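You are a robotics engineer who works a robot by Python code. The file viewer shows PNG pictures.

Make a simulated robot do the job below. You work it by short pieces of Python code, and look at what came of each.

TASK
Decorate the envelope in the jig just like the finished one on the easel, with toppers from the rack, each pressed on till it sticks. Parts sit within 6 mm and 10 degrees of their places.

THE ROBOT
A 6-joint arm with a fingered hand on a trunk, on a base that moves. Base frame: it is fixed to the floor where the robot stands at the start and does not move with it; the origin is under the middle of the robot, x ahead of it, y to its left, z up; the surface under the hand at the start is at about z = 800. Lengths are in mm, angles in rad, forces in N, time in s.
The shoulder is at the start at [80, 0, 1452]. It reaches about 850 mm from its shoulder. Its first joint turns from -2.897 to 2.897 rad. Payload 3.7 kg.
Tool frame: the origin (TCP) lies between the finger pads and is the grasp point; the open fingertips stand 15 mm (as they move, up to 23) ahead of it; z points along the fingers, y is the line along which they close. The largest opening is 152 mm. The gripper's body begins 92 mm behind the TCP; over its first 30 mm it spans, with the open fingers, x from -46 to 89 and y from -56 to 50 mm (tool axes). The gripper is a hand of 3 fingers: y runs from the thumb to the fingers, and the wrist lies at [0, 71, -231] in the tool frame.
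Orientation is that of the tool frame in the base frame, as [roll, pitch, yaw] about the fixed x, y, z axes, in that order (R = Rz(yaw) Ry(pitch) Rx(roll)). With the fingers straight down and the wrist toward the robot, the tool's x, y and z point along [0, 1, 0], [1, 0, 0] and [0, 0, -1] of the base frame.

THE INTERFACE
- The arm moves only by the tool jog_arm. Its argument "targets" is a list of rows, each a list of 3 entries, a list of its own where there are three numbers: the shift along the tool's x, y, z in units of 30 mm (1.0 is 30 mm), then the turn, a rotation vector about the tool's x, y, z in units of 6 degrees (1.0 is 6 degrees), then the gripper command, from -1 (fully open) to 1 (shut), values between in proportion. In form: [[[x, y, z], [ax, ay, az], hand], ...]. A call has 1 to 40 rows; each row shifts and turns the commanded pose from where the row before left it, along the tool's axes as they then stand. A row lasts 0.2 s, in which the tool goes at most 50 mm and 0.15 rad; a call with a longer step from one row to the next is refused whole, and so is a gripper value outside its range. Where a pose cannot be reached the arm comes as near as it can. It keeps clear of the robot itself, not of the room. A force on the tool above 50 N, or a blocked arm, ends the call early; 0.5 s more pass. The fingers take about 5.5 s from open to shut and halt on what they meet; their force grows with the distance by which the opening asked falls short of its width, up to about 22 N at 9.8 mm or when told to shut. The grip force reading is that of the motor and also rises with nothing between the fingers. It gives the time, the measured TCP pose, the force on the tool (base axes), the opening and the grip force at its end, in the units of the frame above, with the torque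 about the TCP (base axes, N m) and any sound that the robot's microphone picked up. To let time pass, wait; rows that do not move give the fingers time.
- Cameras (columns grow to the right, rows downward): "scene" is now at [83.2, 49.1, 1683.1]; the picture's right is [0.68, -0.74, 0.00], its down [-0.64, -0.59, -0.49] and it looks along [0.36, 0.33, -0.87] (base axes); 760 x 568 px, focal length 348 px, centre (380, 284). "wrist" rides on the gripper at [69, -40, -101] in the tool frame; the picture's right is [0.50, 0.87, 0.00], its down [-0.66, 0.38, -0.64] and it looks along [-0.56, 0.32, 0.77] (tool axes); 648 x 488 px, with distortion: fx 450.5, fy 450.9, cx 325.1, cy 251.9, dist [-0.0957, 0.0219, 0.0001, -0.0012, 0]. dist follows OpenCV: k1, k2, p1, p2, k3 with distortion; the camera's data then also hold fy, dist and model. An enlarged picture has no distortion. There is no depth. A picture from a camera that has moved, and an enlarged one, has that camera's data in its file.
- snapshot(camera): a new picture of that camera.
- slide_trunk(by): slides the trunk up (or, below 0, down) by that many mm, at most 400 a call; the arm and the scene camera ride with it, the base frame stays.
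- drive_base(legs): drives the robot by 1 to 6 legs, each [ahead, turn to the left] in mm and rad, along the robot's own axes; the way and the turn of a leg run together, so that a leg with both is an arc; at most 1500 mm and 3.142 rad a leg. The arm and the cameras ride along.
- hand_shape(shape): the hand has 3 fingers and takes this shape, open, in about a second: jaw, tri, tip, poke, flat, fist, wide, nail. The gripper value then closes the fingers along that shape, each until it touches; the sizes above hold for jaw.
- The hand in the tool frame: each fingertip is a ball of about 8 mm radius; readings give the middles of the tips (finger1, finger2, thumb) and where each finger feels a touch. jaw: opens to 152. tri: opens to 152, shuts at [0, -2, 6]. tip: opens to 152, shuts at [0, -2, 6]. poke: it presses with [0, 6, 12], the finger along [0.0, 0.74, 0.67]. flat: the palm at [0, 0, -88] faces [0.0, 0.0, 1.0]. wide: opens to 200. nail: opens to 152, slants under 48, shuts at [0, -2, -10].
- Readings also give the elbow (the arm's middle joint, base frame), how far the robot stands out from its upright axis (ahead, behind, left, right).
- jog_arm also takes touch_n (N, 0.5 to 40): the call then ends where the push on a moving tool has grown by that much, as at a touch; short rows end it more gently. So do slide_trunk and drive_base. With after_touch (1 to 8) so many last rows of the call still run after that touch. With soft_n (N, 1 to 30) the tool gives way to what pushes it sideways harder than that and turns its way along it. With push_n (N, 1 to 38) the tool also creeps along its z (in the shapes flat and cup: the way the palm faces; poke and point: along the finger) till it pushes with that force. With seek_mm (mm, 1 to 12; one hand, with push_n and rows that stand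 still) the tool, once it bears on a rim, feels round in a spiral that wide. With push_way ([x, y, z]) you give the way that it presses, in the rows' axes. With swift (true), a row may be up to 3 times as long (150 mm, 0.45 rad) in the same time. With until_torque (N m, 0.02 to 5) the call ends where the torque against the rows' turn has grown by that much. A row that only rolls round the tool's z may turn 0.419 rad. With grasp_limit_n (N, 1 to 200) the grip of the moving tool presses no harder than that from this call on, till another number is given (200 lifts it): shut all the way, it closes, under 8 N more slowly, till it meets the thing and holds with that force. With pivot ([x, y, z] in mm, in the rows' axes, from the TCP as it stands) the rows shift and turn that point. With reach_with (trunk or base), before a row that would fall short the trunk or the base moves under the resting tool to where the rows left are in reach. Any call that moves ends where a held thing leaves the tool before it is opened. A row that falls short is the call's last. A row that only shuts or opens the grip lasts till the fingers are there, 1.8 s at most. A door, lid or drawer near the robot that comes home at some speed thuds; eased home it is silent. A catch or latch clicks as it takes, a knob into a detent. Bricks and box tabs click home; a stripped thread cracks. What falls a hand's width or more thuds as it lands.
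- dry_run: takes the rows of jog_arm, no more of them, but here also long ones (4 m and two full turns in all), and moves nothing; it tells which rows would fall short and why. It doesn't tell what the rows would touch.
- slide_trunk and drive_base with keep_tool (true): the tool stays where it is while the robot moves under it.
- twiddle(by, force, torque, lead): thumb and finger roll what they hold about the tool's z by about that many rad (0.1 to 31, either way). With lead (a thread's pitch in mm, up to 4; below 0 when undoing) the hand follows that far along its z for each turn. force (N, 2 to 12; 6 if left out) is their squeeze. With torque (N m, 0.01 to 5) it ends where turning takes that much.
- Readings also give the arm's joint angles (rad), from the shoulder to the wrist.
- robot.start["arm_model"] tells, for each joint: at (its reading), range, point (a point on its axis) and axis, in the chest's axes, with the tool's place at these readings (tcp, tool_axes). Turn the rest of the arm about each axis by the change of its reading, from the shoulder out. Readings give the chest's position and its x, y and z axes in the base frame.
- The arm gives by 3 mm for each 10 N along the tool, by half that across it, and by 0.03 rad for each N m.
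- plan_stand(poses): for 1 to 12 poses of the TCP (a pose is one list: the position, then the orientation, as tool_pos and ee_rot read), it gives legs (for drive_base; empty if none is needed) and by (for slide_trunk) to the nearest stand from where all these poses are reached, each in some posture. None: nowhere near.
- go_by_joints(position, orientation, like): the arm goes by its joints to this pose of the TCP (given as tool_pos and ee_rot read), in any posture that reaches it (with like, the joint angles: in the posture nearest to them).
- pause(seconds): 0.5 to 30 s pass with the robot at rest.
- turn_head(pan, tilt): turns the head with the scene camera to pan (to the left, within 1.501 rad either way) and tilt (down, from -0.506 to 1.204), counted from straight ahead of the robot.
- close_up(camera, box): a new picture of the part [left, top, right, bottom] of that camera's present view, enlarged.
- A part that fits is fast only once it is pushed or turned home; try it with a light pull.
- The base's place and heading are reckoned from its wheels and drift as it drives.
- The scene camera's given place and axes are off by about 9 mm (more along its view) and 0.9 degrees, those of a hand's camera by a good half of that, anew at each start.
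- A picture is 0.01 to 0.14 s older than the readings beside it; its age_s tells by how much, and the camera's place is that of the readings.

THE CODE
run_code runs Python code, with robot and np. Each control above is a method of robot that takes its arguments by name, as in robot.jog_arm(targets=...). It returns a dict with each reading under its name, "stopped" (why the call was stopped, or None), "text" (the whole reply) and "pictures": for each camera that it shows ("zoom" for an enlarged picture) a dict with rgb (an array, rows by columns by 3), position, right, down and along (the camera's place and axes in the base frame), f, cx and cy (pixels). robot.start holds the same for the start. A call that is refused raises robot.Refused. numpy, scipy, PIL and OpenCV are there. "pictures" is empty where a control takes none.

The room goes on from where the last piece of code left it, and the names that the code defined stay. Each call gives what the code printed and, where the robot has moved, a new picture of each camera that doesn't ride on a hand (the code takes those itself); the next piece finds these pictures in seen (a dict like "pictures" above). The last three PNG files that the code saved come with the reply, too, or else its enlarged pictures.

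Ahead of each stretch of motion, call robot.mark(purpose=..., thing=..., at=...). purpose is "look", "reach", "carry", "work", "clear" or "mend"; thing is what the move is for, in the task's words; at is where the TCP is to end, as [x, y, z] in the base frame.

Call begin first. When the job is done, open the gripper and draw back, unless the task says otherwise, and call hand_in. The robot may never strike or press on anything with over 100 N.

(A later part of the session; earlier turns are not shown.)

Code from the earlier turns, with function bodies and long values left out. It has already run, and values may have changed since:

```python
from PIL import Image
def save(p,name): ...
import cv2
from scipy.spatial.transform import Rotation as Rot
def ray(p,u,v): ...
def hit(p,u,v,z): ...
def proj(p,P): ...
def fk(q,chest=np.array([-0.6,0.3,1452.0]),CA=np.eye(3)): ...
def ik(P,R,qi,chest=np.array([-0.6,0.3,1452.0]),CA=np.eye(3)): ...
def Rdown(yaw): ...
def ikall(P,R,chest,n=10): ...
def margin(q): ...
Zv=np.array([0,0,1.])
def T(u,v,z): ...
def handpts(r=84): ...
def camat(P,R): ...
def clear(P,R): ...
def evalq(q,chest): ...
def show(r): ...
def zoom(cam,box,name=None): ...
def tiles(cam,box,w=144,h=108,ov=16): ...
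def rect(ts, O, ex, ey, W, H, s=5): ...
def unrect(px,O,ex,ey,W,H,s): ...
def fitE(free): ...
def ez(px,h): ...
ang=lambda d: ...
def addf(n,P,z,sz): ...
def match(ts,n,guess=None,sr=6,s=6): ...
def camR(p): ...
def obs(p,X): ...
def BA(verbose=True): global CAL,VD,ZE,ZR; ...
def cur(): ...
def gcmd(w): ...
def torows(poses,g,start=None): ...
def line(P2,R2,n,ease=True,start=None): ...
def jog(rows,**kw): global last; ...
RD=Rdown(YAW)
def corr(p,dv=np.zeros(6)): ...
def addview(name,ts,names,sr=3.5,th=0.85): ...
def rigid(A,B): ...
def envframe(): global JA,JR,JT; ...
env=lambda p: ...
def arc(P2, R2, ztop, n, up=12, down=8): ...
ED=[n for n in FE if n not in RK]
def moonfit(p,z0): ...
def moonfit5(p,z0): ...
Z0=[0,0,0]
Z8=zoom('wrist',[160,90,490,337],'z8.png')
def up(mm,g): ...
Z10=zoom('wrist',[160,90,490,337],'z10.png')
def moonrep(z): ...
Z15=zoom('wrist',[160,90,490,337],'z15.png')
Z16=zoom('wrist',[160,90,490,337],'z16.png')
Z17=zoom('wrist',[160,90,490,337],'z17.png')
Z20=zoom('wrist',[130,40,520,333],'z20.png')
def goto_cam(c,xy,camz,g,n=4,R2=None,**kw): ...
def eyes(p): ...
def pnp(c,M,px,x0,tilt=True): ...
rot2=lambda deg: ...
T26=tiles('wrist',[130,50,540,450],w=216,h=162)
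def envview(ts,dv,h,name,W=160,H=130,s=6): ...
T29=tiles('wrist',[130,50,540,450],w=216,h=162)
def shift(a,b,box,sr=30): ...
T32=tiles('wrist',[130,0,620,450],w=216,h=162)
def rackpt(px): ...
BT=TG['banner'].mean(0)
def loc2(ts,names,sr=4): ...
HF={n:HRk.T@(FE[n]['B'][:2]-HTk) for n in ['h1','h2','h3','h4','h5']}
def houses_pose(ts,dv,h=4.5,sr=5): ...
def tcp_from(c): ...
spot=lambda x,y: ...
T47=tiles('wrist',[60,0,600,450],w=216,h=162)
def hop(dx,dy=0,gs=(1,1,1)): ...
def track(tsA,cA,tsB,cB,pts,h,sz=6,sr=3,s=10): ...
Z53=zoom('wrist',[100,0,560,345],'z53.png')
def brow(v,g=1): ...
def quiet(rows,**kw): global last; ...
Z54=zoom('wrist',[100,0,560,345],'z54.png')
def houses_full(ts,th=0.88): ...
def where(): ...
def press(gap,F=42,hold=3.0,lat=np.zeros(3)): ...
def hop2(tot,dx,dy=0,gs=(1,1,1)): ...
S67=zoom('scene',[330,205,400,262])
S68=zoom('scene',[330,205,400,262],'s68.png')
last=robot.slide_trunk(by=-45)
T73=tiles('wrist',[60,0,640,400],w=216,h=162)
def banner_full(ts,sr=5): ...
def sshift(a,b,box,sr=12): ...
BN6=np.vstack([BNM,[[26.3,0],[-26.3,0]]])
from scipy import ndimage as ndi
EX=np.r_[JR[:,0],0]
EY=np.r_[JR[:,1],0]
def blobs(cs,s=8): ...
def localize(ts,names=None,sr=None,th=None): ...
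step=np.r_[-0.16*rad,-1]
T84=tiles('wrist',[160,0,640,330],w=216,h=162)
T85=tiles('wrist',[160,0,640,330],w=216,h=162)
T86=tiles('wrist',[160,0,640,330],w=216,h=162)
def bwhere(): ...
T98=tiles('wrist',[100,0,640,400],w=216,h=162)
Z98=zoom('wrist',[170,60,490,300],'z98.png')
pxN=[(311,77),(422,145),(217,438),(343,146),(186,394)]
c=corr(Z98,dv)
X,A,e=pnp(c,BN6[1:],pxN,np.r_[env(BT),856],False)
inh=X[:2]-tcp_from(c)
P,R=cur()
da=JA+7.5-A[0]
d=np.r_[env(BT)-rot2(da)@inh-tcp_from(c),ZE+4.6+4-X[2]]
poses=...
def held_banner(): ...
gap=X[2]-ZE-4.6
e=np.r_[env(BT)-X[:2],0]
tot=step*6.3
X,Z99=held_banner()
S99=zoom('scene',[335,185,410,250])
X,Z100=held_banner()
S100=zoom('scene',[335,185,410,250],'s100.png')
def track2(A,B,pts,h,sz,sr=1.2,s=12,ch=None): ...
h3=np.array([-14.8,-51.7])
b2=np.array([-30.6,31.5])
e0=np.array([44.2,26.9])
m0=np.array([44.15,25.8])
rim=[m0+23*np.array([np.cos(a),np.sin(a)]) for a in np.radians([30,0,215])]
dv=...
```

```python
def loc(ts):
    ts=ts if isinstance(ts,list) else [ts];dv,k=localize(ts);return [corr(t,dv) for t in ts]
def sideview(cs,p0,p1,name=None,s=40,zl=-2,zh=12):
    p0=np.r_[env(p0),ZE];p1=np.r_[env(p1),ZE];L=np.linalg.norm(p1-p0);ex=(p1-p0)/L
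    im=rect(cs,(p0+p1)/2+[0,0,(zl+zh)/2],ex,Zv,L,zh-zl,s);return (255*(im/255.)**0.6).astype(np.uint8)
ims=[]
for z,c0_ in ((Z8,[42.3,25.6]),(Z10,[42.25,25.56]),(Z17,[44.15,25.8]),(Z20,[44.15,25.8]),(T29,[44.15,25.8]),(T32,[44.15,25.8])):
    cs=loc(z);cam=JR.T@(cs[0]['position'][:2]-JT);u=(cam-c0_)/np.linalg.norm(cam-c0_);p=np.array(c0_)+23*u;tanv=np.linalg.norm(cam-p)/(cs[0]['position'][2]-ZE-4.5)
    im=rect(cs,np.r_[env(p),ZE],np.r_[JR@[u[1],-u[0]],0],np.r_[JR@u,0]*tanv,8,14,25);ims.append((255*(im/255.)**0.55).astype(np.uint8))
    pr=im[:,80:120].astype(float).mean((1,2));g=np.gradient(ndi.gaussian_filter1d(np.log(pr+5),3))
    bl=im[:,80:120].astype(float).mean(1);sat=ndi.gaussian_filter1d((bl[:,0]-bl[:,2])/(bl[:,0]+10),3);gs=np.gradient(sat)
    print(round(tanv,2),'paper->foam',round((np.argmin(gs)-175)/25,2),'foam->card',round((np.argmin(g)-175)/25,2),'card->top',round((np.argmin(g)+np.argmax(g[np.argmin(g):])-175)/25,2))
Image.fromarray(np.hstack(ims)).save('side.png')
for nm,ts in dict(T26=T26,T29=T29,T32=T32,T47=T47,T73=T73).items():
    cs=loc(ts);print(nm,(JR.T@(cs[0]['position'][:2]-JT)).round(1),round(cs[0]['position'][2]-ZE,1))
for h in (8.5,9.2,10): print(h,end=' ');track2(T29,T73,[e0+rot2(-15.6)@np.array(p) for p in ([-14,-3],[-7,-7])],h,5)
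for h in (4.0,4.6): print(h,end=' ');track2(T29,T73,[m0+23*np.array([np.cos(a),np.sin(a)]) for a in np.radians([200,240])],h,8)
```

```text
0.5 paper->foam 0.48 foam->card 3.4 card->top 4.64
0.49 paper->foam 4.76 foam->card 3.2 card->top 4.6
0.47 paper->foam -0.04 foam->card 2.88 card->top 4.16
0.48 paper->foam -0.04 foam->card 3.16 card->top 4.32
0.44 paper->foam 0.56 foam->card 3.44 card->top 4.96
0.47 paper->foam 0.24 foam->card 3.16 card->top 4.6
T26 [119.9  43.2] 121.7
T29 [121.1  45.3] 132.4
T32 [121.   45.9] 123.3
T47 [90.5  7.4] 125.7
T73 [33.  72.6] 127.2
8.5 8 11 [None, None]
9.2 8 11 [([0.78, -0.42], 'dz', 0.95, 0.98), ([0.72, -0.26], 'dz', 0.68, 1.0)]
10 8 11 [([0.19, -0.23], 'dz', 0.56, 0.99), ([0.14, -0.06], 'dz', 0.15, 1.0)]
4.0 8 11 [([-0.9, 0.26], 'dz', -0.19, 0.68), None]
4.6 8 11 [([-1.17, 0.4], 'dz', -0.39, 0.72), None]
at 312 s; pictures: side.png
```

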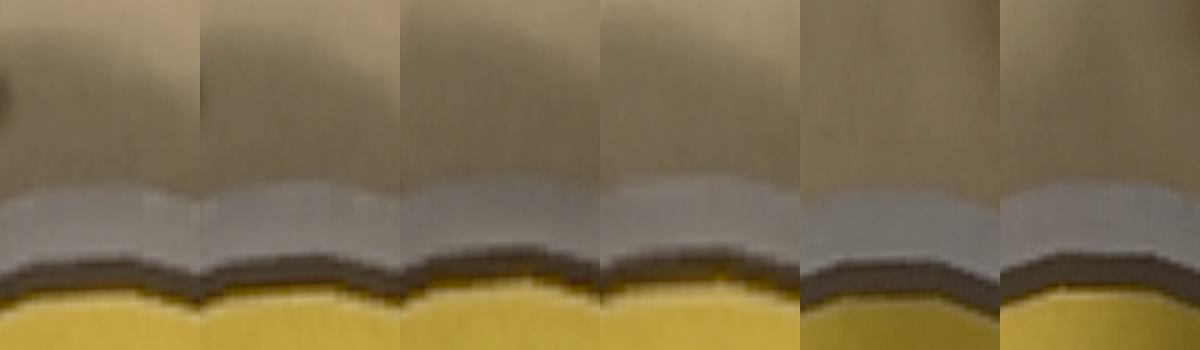

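```python
robot.mark(purpose='mend',thing='banner topper: lift clear and set it down again',at=[447,500,831])
zs=[5,15,27,34,27,15,5,0,-2.6];z0=0;rows=[]
for z in zs: rows.append(brow([0,0,z-z0]));z0=z
quiet(rows);X,z=held_banner()
quiet([up(0,gcmd(26))])
T101=tiles('wrist',[160,0,640,330],w=216,h=162);bt=BT.copy();ba=8.5
X,A,c=banner_full(T101);bt=JR.T@(X[:2]-JT);ba=A[0]-JA;h0=c['position'][2]-ZE
assert np.linalg.norm(bt-BT)<3 and abs(ba-8)<4
want=env(bt+rot2(ba)@np.array([0,-1.5]));d=want-tcp_from(c);print(d,h0)
robot.mark(purpose='work',thing='press the banner topper on',at=[round(want[0]),round(want[1]),832])
g=gcmd(26)
quiet([brow([0,0,4],g),brow(np.r_[d*0.5,127-h0-4],g),brow(np.r_[d*0.5,0],gcmd(16)),up(0,1)],grasp_limit_n=15)
rel,h=bwhere()
tot=press(h-122.0,F=33,hold=4.0)
bx_=np.r_[JR@rot2(ba)@[1,0],0];by_=np.r_[JR@rot2(ba)@[0,1],0]
robot.mark(purpose='work',thing='check that the banner topper holds',at=[round(want[0]-8),round(want[1]-2),831])
dl=bx_*(0-rel[0])+by_*(-11-rel[1])
quiet([brow(-tot*a) for a in (0.2,0.3,0.3,0.2)]+[brow([0,0,4]),brow(dl*0.5,gcmd(16)),brow(dl*0.5,gcmd(30)),up(0,gcmd(30))])
T102=tiles('wrist',[160,0,640,330],w=216,h=162);Z102=zoom('wrist',[170,60,490,300],'z102.png');S102=zoom('scene',[335,185,410,250],'s102.png')
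X,A,c=banner_full(T102);rel=rot2(-ba)@(JR.T@(tcp_from(c)-X[:2]));h=c['position'][2]-ZE;print(rel,h,last['fingertips'])
```

```text
313.7 [445.5, 501.1, 832.0] [1.0, -0.1, 1.5] None None []
features 11 [ 2.500e-01  1.014e+00  1.010e-01 -1.000e-03  1.000e-03  1.000e-03] cam [502.4 445.7 936.1]
banner [-31.55  30.97] 7.7 h 5.14 [-0.6 -0. ]
315.0 [443.9, 502.4, 828.9] [-0.9, 0.4, 0.7] [-0.09, -0.12, 0.99] None []
specks 11 pts 4 cam [502.3 445.5 934.5] banner [-31.59  30.94] h 4.85 angle 7.89 0.35
[7.04982768 1.72130896] 119.27881322696624
317.1 [451.6, 502.0, 839.6] [-0.8, -0.3, -0.4] None None []
features 13 [-0.732  0.135 -0.477  0.     0.002  0.   ] cam [509.7 447.  943.2]
rel [ 0.4 -1.2] 127.9
319.4 [450.6, 503.5, 831.7] [-1.5, 3.1, 22.0] [-1.89, 1.91, 22.51] None []
323.9 [450.6, 503.4, 831.6] [-3.1, 1.7, 31.3] [-2.48, 1.82, 32.09] None []
326.0 [444.2, 499.5, 836.9] [0.9, -0.2, 1.2] None None []
specks 11 pts 2 cam [500.8 444.3 941.7] banner [-31.65  30.88] h 4.7 angle 7.88 0.0
[  0.59432269 -10.59455116] 126.47447960056888 [[19.7, 11.0, 6.6], [-20.2, 10.8, 5.5], [0.0, -23.0, 5.8]]
at 326 s; pictures: scene, z102.png, s102.png
```

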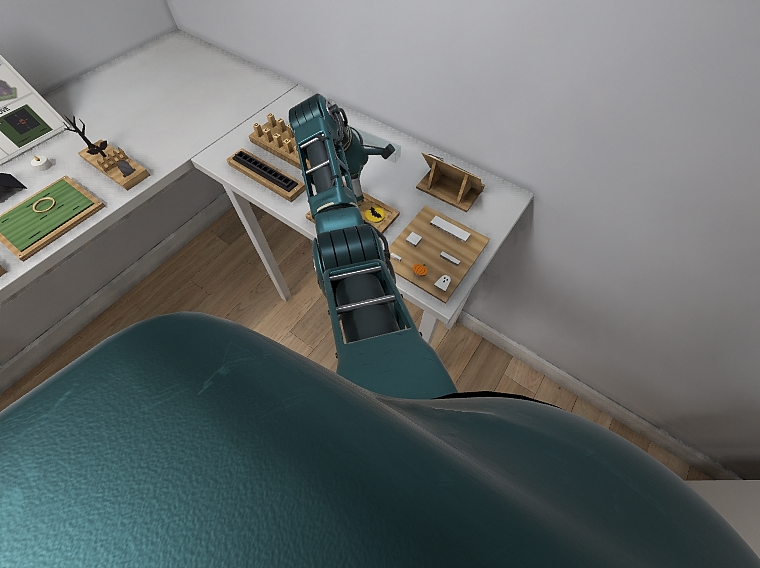

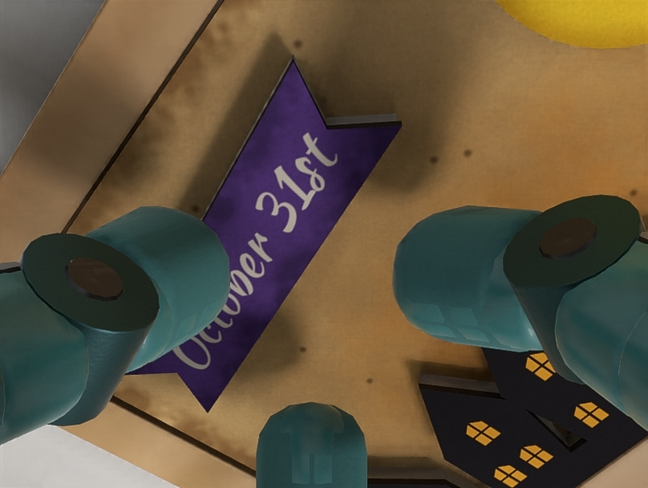

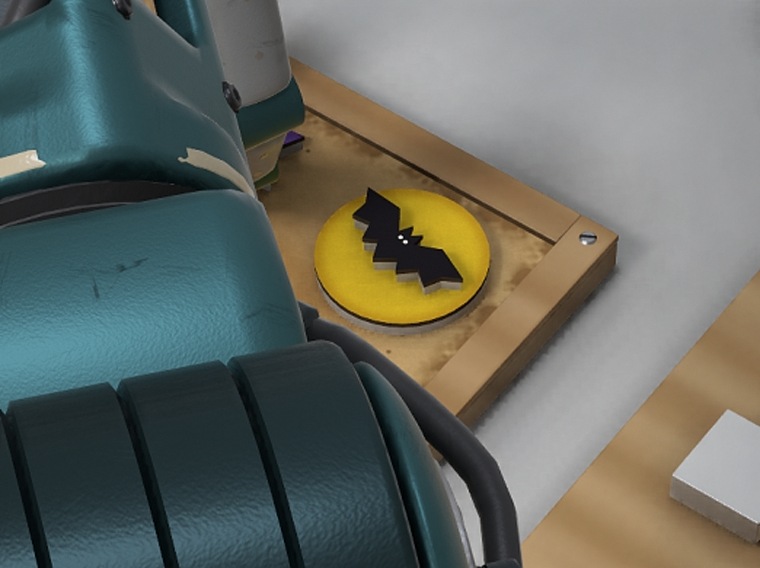

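```python
g=gcmd(30);bt=JR.T@(X[:2]-JT);ba=A[0]-JA
dl=by_*(-5.0-rel[1])+bx_*(0-rel[0])
quiet([brow(dl*0.7+[0,0,-2],g),brow(dl*0.3+[0,0,119.8-h+2],g)])
def probe():
    ts=tiles('wrist',[160,0,640,330],w=216,h=162);S=zoom('scene',[335,185,410,250])
    X,A,c=banner_full(ts);rel=rot2(-ba)@(JR.T@(tcp_from(c)-X[:2]));es=sshift(S102,S,(348,183,468,298),25)-sshift(S102,S,(575,226,602,252),25)
    slip=np.linalg.norm(JR.T@(X[:2]-JT)-bt);print('   rel',rel.round(1),'h',round(c['position'][2]-ZE,1),'envelope px',es.round(1),'slip',round(slip,2),'turn',round(A[0]-JA-ba,2));return rel,np.linalg.norm(es),slip,abs(A[0]-JA-ba)
rel,es,slip,turn=probe()
for i in range(7):
    if es>1.0 or slip>0.4 or turn>1.0: break
    st=max(0.6,min(1.5,-2.6-rel[1]))
    quiet([brow(by_*st,g)]);rel,es,slip,turn=probe()
Z103=zoom('wrist',[170,60,490,300],'z103.png')
```

```text
326.8 [448.8, 501.9, 831.4] [0.1, 0.2, -0.7] None None []
specks 10 pts 4 cam [506.1 446.7 934.9] banner [-31.7   30.87] h 4.64 angle 7.83 0.42
   rel [-0.2 -4.8] h 119.7 envelope px [ 0.  -0.1] slip 0.05 turn -0.04
327.3 [452.1, 502.0, 831.4] [-0.2, -0.1, -0.1] None None []
specks 10 pts 4 cam [508.2 446.3 935.5] banner [-31.67  30.89] h 4.64 angle 7.79 0.17
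   rel [ 0.8 -2.9] h 120.2 envelope px [ 0.1 -0.1] slip 0.02 turn -0.08
327.9 [452.0, 502.0, 831.3] [-0.1, -0.1, -0.8] None None []
specks 10 pts 4 cam [508.2 446.3 935.3] banner [-31.68  30.89] h 4.65 angle 7.86 0.18
   rel [ 0.7 -3. ] h 120.0 envelope px [ 0.1 -0.1] slip 0.02 turn -0.02
328.1 [452.0, 502.2, 831.4] [-0.1, -0.8, -0.9] None None []
specks 10 pts 4 cam [508.2 446.5 935.4] banner [-31.68  30.89] h 4.63 angle 7.79 0.16
   rel [ 0.6 -2.9] h 120.2 envelope px [ 0.1 -0.1] slip 0.03 turn -0.08
328.5 [450.5, 501.6, 831.5] [-1.1, 0.2, -1.1] None None []
specks 8 pts 4 cam [509.  445.8 935.4] banner [-31.66  30.91] h 4.69 angle 7.85 0.23
   rel [ 1.4 -2.3] h 120.2 envelope px [ 0.1 -0.2] slip 0.03 turn -0.03
329.0 [452.4, 501.3, 831.2] [-0.1, 0.9, -0.5] None None []
specks 10 pts 4 cam [509.7 446.7 935.5] banner [-31.65  30.91] h 4.68 angle 7.85 0.2
   rel [ 0.8 -1.5] h 120.2 envelope px [ 0.6 -0.4] slip 0.03 turn -0.03
329.4 [453.4, 501.9, 830.7] [-0.4, -0.3, -0.1] None None []
specks 9 pts 4 cam [509.9 446.  935.4] banner [-31.68  30.89] h 4.63 angle 7.78 0.17
   rel [ 1.5 -1.4] h 120.2 envelope px [ 1.7 -1.7] slip 0.03 turn -0.1
at 329 s; pictures: scene, z103.png
```

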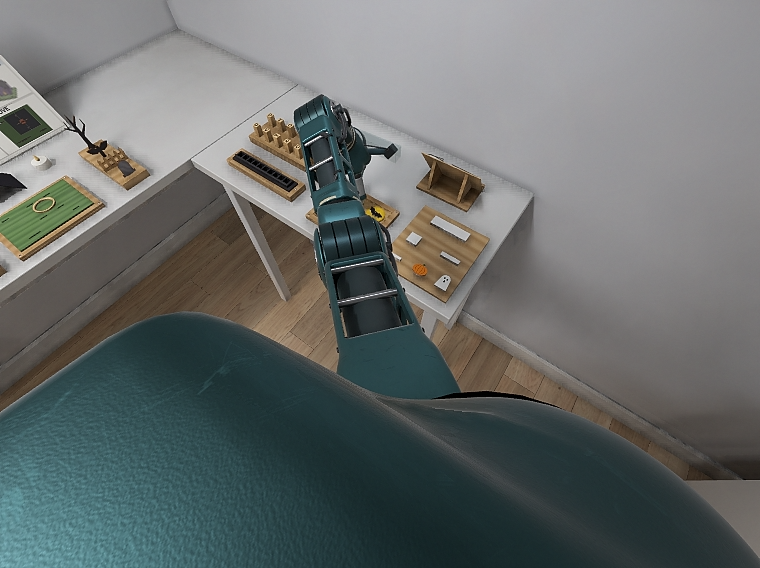

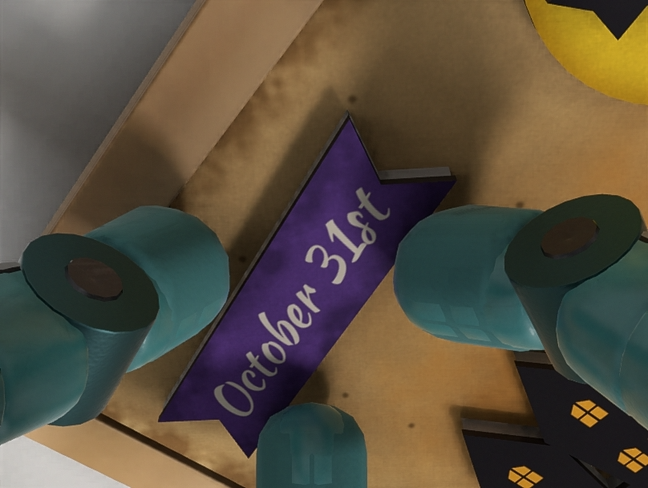

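```python
ht=np.array([-15.5,-51.3]);ha=-0.12
P,R=cur();rel_,h=bwhere();now=env(bt+rot2(ba)@rel_);want=env(ht+[-11,9.5]);d=want-now
robot.mark(purpose='reach',thing='houses topper',at=[round(want[0]),round(want[1]),831])
poses=[(P-by_*2.5+[0,0,0.5],R),(P-by_*3.5+[0,0,6],R)]
for a,z in [(0.12,13),(0.35,16),(0.65,16),(0.9,13),(1,8),(1,5)]:
    poses.append((P+np.r_[d*a,z],R@Rot.from_rotvec(Rot.from_matrix(R.T@RD).as_rotvec()*a).as_matrix()))
g=gcmd(52)
quiet(torows(poses,[gcmd(30)]*2+[g]*6));Ru=cur()[1]
SH=zoom('scene',[335,185,410,250])
def hprobe(first=False):
    global ht,ha
    ts=tiles('wrist',[60,0,560,330],w=216,h=162);S=zoom('scene',[335,185,410,250])
    X,A,c=houses_full(ts);rel=JR.T@(tcp_from(c)-X[:2]);es=sshift(SH,S,(375,200,468,298),25)-sshift(SH,S,(575,226,602,252),25)
    if first: ht=JR.T@(X[:2]-JT);ha=A[0]-JA
    slip=np.linalg.norm(JR.T@(X[:2]-JT)-ht);h=c['position'][2]-ZE;print('   rel',rel.round(1),'h',round(h,1),'envelope px',es.round(1),'slip',round(slip,2),'turn',round(A[0]-JA-ha,2));return rel,h,np.linalg.norm(es),slip
rel,h,es,slip=hprobe(True)
e=np.r_[JR@(np.array([-11,10.3])-rel),0]
quiet([brow(e+[0,0,(119.6-h)*0.3],g),brow([0,0,(119.6-h)*0.7],g)]);rel,h,es,slip=hprobe()
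robot.mark(purpose='work',thing='nudge the houses topper into line',at=[round(want[0]+4),round(want[1]),831])
quiet([brow(EY*(14.0-rel[1])/3,g)]*3+[brow(Z0,g)]*3);print(last.get('touch'),last['fingertips']);rel,h,es,slip=hprobe()
Z104=zoom('wrist',[100,0,560,345],'z104.png')
```

```text
features 9 [ 0.418 -0.023 -0.271 -0.001  0.001 -0.002] cam [509.8 446.1 935.5]
rel [ 1.4 -1.4] 120.2
331.4 [382.9, 490.3, 834.7] [-0.5, 0.8, 0.0] None None []
specks 4 [0.7 0.2 0.3] pts 5 cam [432.1 426.7 939. ] houses [-15.46 -51.1 ] h 4.75 angle -0.08 0.22
   rel [-12.5  10.1] h 123.7 envelope px [0. 0.] slip 0.0 turn 0.0
332.0 [382.9, 488.0, 830.6] [0.7, -0.5, -0.8] None None []
specks 4 [ 0.9  0.1 -0.3] pts 5 cam [433.2 424.8 935. ] houses [-15.43 -51.15] h 4.71 angle -0.05 0.14
   rel [-10.5  10.9] h 119.7 envelope px [ 0. -0.] slip 0.05 turn 0.03
333.3 [387.6, 489.3, 829.9] [-1.2, -0.1, 0.2] [-0.25, -0.13, -0.05] None []
[[31.2, 12.6, 14.9], None, None] [[29.7, 16.9, 5.8], [-29.9, 16.4, 6.2], [-0.1, -35.0, 5.3]]
specks 4 [ 0.8  0.7 -0.7] pts 5 cam [436.3 425.2 934.8] houses [-15.42 -51.07] h 4.85 angle -0.04 0.13
   rel [-10.4  14. ] h 119.5 envelope px [ 0.  -0.2] slip 0.05 turn 0.03
at 333 s; pictures: scene, z104.png
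```

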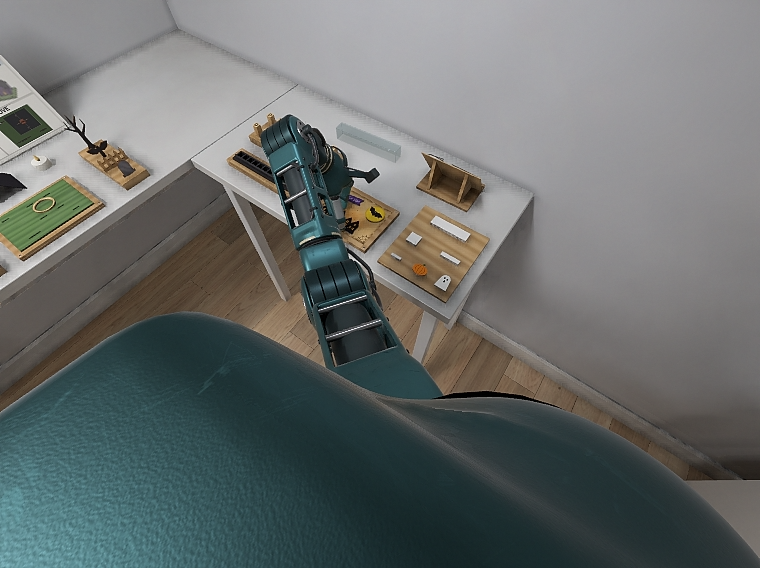

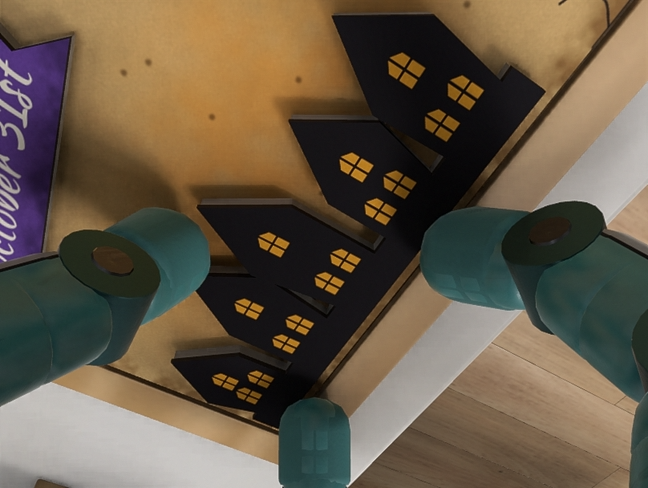

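```python
quiet([brow(EY*0.6,g)]*2+[brow(Z0,g)]*5);print(last.get('touch'),last['fingertips']);rel,h,es,slip=hprobe()
Z105=zoom('wrist',[100,0,560,345],'z105.png')
```

```text
334.8 [387.0, 487.9, 831.4] [-1.5, 0.4, 0.1] [-1.68, 0.03, -0.05] None []
[[30.9, 13.2, 14.6], [-32.1, 12.7, 15.4], None] [[29.7, 16.9, 5.8], [-29.9, 16.4, 6.2], [-0.1, -35.0, 5.3]]
specks 4 [ 1.6  0.1 -0.3] pts 5 cam [436.6 424.5 935.5] houses [-15.32 -51.07] h 5.19 angle 0.05 0.44
   rel [-9.9 14.2] h 120.2 envelope px [ 0.3 -0.8] slip 0.15 turn 0.13
at 335 s; pictures: scene, z105.png
```

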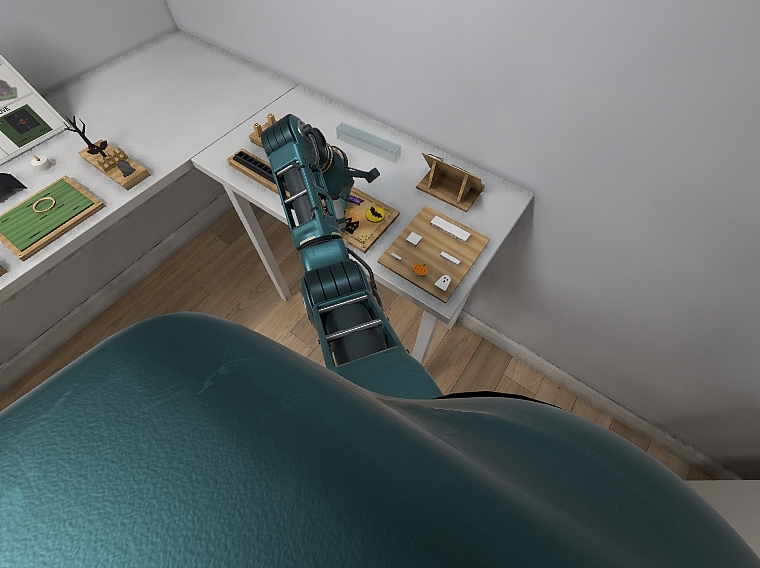

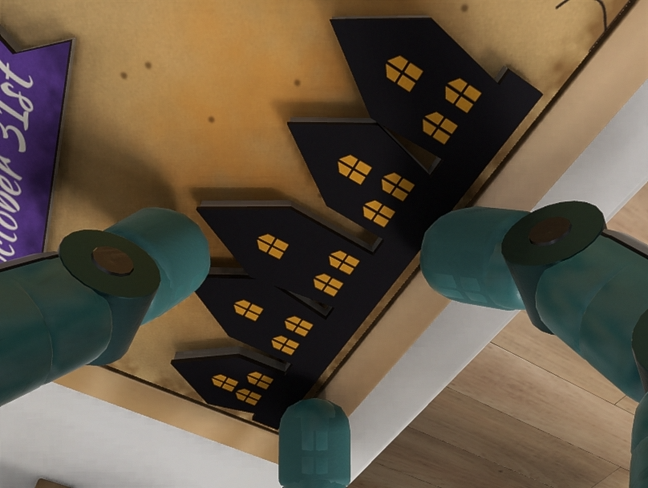

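```python
print(last['text'])
s=robot.snapshot(camera='wrist'); 
from PIL import Image
Image.fromarray(s['pictures']['wrist']['rgb']).save('w_now.png')
s=robot.snapshot(camera='scene'); 
Image.fromarray(s['pictures']['scene']['rgb']).save('s_now.png')
```

```text
t: 334.8
tool_pos: [387.0, 487.9, 831.4]
ee_rot: [-3.14, -0.001, -1.427]
wrist_force: [-1.5, 0.4, 0.1]
mean force: [-1.68, 0.03, -0.05]
wrist_torque: [-0.02, 0.03, -0.04]
grip_width: 52.8
finger_force: 0.0
shape: jaw
fingertips: [[29.7, 16.9, 5.8], [-29.9, 16.4, 6.2], [-0.1, -35.0, 5.3]]
touch: [[30.9, 13.2, 14.6], [-32.1, 12.7, 15.4], -]
joint angles: [-1.11, 0.838, 0.0, 1.105, -0.559, -1.508, -2.265]
elbow: [199.7, 249.7, 999.7]
joints allow a turn about the tool's z of: [0.698, -0.698]
trunk travel left (down, up): [-562.0, 278.0]
robot x, y, heading: [0.1, 0.3, 0.002]
stands out: [463.0, 268.0, 552.0, 304.0]
chest position: [-0.1, -0.1, 1202.7]
chest axes: [[1.0, 0.0, 0.0002], [0.0, 1.0, -0.0002], [-0.0002, 0.0002, 1.0]]
head pan, tilt: [0.744, 1.058]
at 335 s; pictures: w_now.png, s_now.png
```

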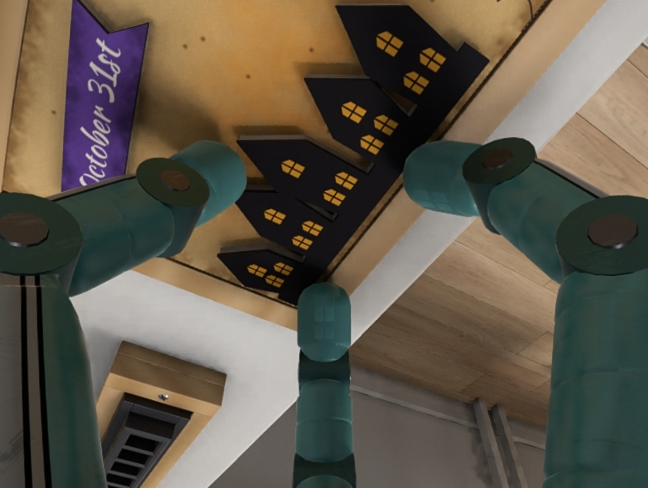

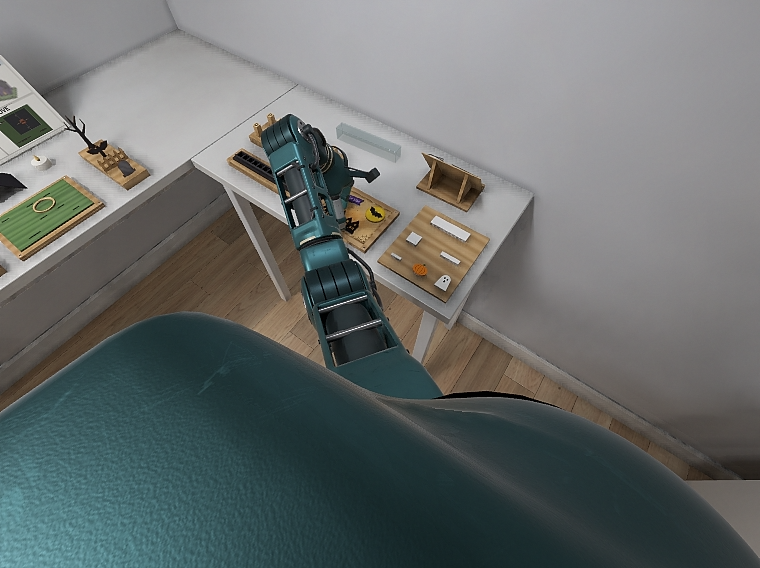

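```python
import linecache
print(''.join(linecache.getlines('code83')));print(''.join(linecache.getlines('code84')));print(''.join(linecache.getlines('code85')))
a=zoom('wrist',[380,110,500,200],'a.png');b=zoom('wrist',[255,240,375,330],'b.png');c_=zoom('wrist',[400,10,540,115],'c.png')
```

```text
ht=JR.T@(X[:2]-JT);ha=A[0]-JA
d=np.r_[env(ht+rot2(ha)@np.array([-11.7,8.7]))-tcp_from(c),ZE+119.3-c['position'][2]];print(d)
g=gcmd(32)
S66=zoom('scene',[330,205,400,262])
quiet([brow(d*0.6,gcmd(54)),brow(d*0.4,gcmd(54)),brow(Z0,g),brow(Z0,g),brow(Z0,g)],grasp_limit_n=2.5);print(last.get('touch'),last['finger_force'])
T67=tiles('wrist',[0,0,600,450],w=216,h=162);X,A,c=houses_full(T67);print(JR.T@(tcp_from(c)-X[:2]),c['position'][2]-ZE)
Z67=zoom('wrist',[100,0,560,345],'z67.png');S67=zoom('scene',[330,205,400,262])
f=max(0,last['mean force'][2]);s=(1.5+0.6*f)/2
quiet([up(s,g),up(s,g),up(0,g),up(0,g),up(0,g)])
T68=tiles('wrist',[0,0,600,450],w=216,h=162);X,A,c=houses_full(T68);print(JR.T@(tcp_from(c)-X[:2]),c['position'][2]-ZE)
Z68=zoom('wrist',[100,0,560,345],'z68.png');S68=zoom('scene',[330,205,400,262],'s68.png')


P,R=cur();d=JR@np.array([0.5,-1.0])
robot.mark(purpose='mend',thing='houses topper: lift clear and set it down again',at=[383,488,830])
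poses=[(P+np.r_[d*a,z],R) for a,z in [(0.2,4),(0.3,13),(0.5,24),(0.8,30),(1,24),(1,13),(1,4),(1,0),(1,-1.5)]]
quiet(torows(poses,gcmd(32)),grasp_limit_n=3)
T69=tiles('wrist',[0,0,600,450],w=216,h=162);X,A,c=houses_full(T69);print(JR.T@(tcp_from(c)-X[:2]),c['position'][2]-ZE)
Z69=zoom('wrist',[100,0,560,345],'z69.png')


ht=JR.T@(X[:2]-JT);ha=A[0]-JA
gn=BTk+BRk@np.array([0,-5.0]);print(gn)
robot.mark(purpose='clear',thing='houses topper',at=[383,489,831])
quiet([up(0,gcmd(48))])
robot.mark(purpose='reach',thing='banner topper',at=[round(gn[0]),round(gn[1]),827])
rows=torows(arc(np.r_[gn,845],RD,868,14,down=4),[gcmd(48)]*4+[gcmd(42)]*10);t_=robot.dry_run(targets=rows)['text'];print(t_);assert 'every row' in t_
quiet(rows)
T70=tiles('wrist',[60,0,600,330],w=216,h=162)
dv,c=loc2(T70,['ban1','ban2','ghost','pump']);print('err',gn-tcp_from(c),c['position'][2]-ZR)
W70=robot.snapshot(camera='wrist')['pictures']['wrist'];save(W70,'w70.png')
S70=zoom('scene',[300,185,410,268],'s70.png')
at 335 s; pictures: a.png, b.png, c.png
```

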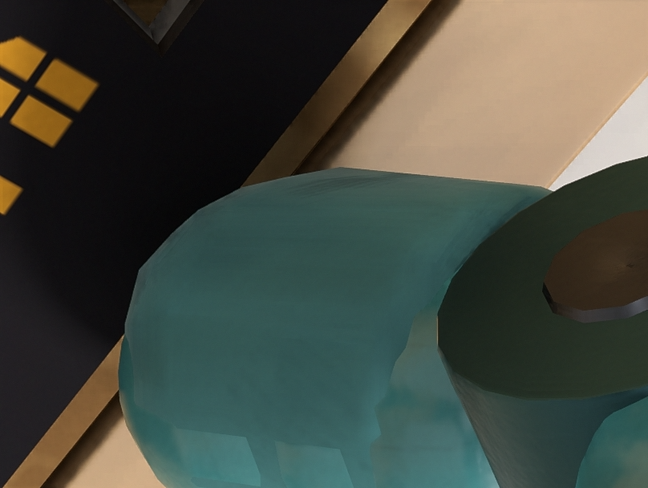

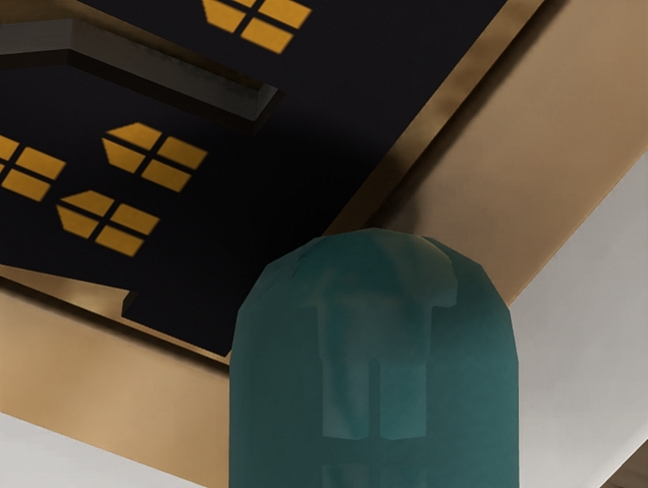

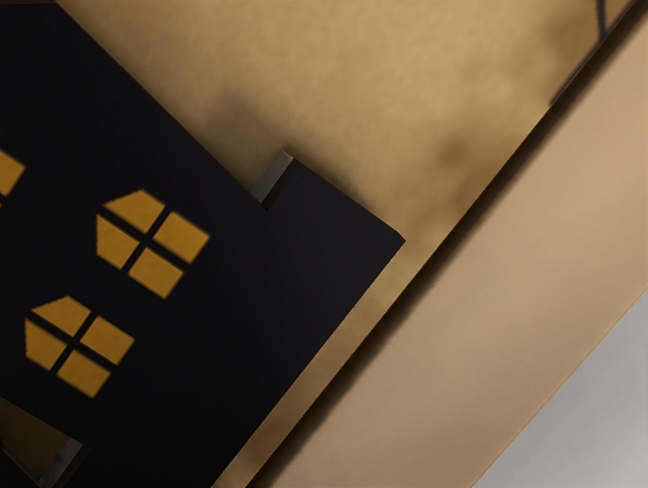

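```python
print(HF,ED)
TA=tiles('wrist',[60,0,560,330],w=144,h=108);SA=zoom('scene',[335,185,410,250])
Ru=cur()[1];g=gcmd(52)
robot.mark(purpose='clear',thing='houses topper',at=[384,488,831])
quiet([brow(-EY*1.2+[0,0,-0.15],g),brow(-EY*1.4,g),brow(-EY*1.2,g)]);print(last.get('touch'))
TB=tiles('wrist',[60,0,560,330],w=144,h=108);SB=zoom('scene',[335,185,410,250],'sb.png')
for T in (TA,TB):
    X,A,c=houses_full(T);print(JR.T@(tcp_from(c)-X[:2]),c['position'][2]-ZE)
```

```text
{'h1': array([-42.43580342,  15.88872394]), 'h2': array([-20.04044306,  15.75533394]), 'h3': array([-1.08227351, 28.56757009]), 'h4': array([21.47301443, 17.21131337]), 'h5': array([41.3601076 , 17.79839223])} ['d0', 'd1', 'd2', 'd3', 'd4', 'd5', 'd6', 'd7', 'd8', 'd9', 'd10', 'd11', 'd12', 'd13', 'd14', 'web', 'pair']
335.8 [384.9, 487.2, 830.9] [-0.4, -0.3, 0.0] None None []
None
specks 4 [ 1.7  0.2 -0.6] pts 5 cam [436.6 424.4 935.7] houses [-15.23 -51.11] h 5.45 angle 0.03 0.69
[-9.84445576 14.20361807] 120.46770891351537
specks 4 [ 0.3 -0.1 -0.5] pts 5 cam [433.3 424.6 934.7] houses [-15.56 -51.12] h 4.48 angle -0.09 0.36
[-10.16280408  10.9902389 ] 119.42176202616997
at 336 s; pictures: scene, sb.png
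```

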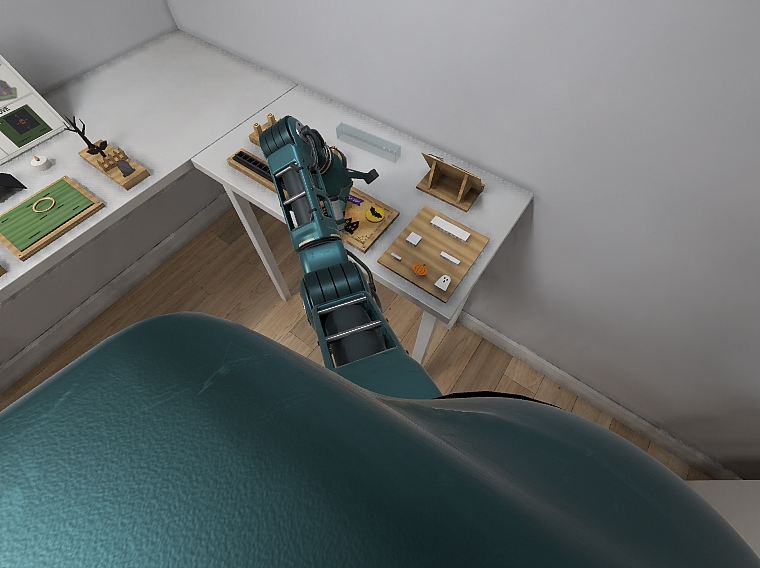

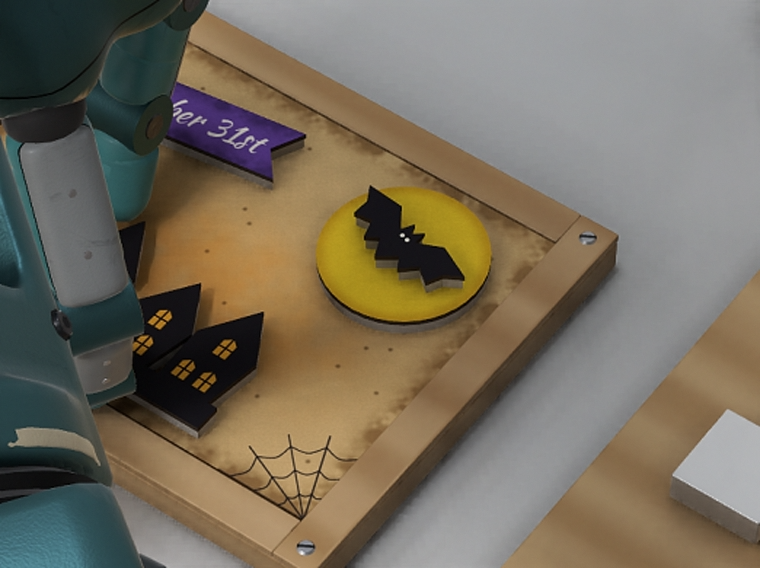

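```python
ref=sshift(SA,SB,(575,226,602,252),25);ref2=sshift(SA,SB,(292,535,320,560),7)
print('screws',ref.round(2),ref2.round(2))
for k,v in dict(bat=(375,200,468,298),web=(240,440,345,505),h5=(165,335,245,400),h4=(145,305,180,335),banner=(190,105,300,175)).items():
    print(k,(sshift(SA,SB,v,20)-ref).round(2))
def cmp(T1_,T2_,show=None):
    out=[]
    cs=[]
    for T in (T1_,T2_):
        dv,k=localize(T);cs.append([corr(t,dv) for t in T])
    s=10
    pts={**{n:(ht+m,4.7,7,7) for n,m in HF.items()},'h3low':(ht+[-1,12],4.7,8,6),'h5top':(ht+[41,28],4.7,6,6),'cornerR':(ht+[52,4],4.7,5,6),'cornerL':(ht+[-51,8],4.7,4,4),'ban':(bt+[20,3],4.7,10,6),'ban2':(bt+[-10,-1],4.7,10,6)}
    for n,(p,h,w,hh) in pts.items():
        O=np.r_[env(p),ZE+h]
        a=rect(cs[1],O,EX,EY,2*w,2*hh,s);b=rect(cs[0],O,EX,EY,2*w+4,2*hh+4,s)
        f=lambda a:cv2.GaussianBlur(a[...,1].astype(np.float32),(0,0),1.2)
        cc=cv2.matchTemplate(f(b),f(a),cv2.TM_CCOEFF_NORMED);j,i=np.unravel_index(cc.argmax(),cc.shape)
        if 0<i<cc.shape[1]-1 and 0<j<cc.shape[0]-1:
            di=0.5*(cc[j,i-1]-cc[j,i+1])/(cc[j,i-1]-2*cc[j,i]+cc[j,i+1]);dj=0.5*(cc[j-1,i]-cc[j+1,i])/(cc[j-1,i]-2*cc[j,i]+cc[j+1,i])
            sh=np.array([(i+di)/s-2,-((j+dj)/s-2)]);v=O-cs[0][0]['position'];par=JR.T@v[:2]/-v[2]
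            print(n,'score',round(float(cc.max()),2),'shift',sh.round(2),'per mm of rise',par.round(2))
    if show:
        im=[rect(c_,np.r_[JT,ZE+0],EX,EY,170,130,4) for c_ in cs];Image.fromarray(np.hstack(im)).save(show)
cmp(TA,TB,'cmp.png')
```

```text
screws [-0.95  0.02] [-1.16  0.21]
bat [-0.3   0.81]
web [-0.04  1.6 ]
h5 [-0.31  1.76]
h4 [-0.32  1.67]
banner [-0.33  0.59]
h1 score 0.98 shift [-0.59 -0.4 ] per mm of rise [-0.89 -0.33]
h2 score 0.98 shift [-0.4  -0.39] per mm of rise [-0.7  -0.33]
h3 score 0.98 shift [-0.17 -0.17] per mm of rise [-0.53 -0.22]
h4 score 0.98 shift [-0.04 -0.25] per mm of rise [-0.34 -0.32]
h5 score 0.99 shift [ 0.12 -0.21] per mm of rise [-0.17 -0.31]
h3low score 0.99 shift [-0.22 -0.34] per mm of rise [-0.53 -0.36]
h5top score 0.99 shift [ 0.11 -0.12] per mm of rise [-0.17 -0.23]
cornerR score 1.0 shift [ 0.23 -0.3 ] per mm of rise [-0.07 -0.43]
cornerL score 0.94 shift [-0.64 -0.47] per mm of rise [-0.96 -0.4 ]
ban score 0.99 shift [-0.    0.08] per mm of rise [-0.49  0.27]
ban2 score 0.96 shift [-0.14  0.05] per mm of rise [-0.75  0.23]
at 336 s; pictures: cmp.png
```

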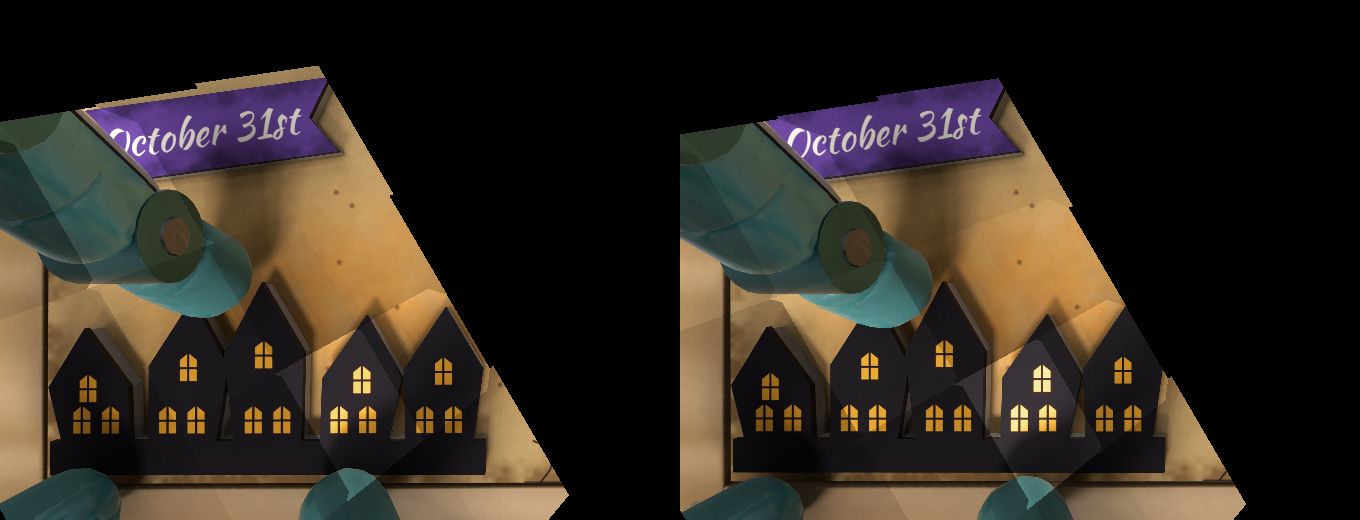

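```python
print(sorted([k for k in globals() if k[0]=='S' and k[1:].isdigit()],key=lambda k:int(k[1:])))
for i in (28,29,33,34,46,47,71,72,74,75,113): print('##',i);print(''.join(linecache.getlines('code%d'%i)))
save(S67,'s67.png');save(S68,'s68.png')
```

```text
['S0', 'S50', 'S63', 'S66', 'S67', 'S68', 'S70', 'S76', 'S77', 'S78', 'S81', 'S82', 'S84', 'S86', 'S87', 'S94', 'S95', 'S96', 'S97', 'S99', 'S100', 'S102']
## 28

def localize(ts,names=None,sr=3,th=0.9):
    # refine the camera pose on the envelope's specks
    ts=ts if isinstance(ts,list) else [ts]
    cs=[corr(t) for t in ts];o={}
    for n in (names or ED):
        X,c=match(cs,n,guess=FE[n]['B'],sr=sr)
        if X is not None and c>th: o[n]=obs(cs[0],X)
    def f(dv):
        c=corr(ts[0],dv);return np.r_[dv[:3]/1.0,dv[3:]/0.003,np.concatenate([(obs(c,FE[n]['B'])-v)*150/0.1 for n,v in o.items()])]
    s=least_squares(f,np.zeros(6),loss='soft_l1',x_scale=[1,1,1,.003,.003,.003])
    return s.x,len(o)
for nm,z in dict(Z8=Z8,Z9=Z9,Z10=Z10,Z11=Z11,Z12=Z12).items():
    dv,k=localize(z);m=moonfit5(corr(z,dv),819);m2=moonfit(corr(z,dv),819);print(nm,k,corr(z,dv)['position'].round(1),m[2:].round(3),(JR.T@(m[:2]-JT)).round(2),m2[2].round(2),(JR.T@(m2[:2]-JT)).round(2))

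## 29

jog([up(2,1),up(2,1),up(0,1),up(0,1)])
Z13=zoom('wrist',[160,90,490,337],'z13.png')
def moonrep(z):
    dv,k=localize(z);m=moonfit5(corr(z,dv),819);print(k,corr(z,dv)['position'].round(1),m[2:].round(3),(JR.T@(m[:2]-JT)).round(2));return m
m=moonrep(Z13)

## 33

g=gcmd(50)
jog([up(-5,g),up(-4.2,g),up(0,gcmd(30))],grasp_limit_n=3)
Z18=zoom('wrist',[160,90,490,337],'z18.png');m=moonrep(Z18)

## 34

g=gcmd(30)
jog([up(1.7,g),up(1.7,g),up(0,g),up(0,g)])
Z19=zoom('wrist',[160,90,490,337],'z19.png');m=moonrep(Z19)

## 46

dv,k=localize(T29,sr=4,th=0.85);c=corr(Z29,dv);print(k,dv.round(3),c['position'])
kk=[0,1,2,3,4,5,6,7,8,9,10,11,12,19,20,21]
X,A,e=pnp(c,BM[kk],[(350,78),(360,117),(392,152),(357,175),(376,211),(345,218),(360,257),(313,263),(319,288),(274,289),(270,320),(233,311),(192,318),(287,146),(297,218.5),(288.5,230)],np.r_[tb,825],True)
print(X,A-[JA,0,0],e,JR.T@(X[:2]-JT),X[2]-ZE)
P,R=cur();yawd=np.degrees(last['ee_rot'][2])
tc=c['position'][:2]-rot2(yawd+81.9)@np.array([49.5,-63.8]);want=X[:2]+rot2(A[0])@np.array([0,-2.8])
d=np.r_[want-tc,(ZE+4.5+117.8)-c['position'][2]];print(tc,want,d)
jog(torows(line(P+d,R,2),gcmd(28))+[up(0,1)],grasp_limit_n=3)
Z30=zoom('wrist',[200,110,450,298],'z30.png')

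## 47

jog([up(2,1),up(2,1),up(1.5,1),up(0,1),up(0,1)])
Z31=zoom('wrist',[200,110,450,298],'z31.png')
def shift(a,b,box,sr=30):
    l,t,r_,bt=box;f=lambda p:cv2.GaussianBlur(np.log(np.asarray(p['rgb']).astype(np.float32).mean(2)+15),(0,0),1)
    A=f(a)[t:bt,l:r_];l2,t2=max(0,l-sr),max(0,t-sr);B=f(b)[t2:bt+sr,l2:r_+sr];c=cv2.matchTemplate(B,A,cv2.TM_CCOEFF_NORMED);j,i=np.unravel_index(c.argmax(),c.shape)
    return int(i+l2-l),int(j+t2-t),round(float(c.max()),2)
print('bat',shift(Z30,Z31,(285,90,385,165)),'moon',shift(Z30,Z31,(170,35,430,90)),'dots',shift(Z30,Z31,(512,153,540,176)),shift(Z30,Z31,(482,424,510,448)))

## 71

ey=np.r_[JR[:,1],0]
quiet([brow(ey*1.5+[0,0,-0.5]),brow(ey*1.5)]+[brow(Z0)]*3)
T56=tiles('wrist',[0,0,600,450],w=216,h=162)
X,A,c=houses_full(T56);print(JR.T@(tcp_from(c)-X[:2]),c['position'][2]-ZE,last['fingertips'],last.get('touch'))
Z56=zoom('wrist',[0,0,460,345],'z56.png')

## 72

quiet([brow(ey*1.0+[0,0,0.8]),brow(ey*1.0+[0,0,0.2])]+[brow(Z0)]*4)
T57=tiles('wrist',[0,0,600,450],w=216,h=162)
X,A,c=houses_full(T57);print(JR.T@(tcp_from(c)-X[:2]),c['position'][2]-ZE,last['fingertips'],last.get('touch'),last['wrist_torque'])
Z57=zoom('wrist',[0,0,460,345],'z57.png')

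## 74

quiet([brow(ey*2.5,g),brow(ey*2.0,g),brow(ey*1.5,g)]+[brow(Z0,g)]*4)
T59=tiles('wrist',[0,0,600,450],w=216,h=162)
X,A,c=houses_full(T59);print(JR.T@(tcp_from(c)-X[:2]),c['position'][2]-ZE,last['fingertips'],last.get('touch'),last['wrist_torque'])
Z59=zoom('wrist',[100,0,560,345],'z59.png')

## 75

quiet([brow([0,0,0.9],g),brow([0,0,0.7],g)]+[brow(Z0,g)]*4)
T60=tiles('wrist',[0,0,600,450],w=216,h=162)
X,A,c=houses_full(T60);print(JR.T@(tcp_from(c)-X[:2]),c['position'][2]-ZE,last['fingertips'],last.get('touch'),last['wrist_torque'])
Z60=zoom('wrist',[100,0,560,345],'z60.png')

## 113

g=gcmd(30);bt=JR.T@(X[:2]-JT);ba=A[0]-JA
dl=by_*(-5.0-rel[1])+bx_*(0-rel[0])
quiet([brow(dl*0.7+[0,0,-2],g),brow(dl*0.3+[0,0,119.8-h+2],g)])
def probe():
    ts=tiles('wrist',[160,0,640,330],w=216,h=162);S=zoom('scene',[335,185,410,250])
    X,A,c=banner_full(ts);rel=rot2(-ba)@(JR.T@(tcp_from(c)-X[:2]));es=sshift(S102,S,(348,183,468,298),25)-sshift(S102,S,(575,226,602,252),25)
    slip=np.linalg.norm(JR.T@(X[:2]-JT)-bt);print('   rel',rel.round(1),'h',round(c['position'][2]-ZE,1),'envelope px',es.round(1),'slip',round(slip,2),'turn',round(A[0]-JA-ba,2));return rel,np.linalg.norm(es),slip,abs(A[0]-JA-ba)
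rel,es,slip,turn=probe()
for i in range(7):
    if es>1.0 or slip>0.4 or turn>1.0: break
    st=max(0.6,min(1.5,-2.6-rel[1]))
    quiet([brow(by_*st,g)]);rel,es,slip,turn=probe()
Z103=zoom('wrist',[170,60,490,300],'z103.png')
at 336 s; pictures: s67.png, s68.png
```

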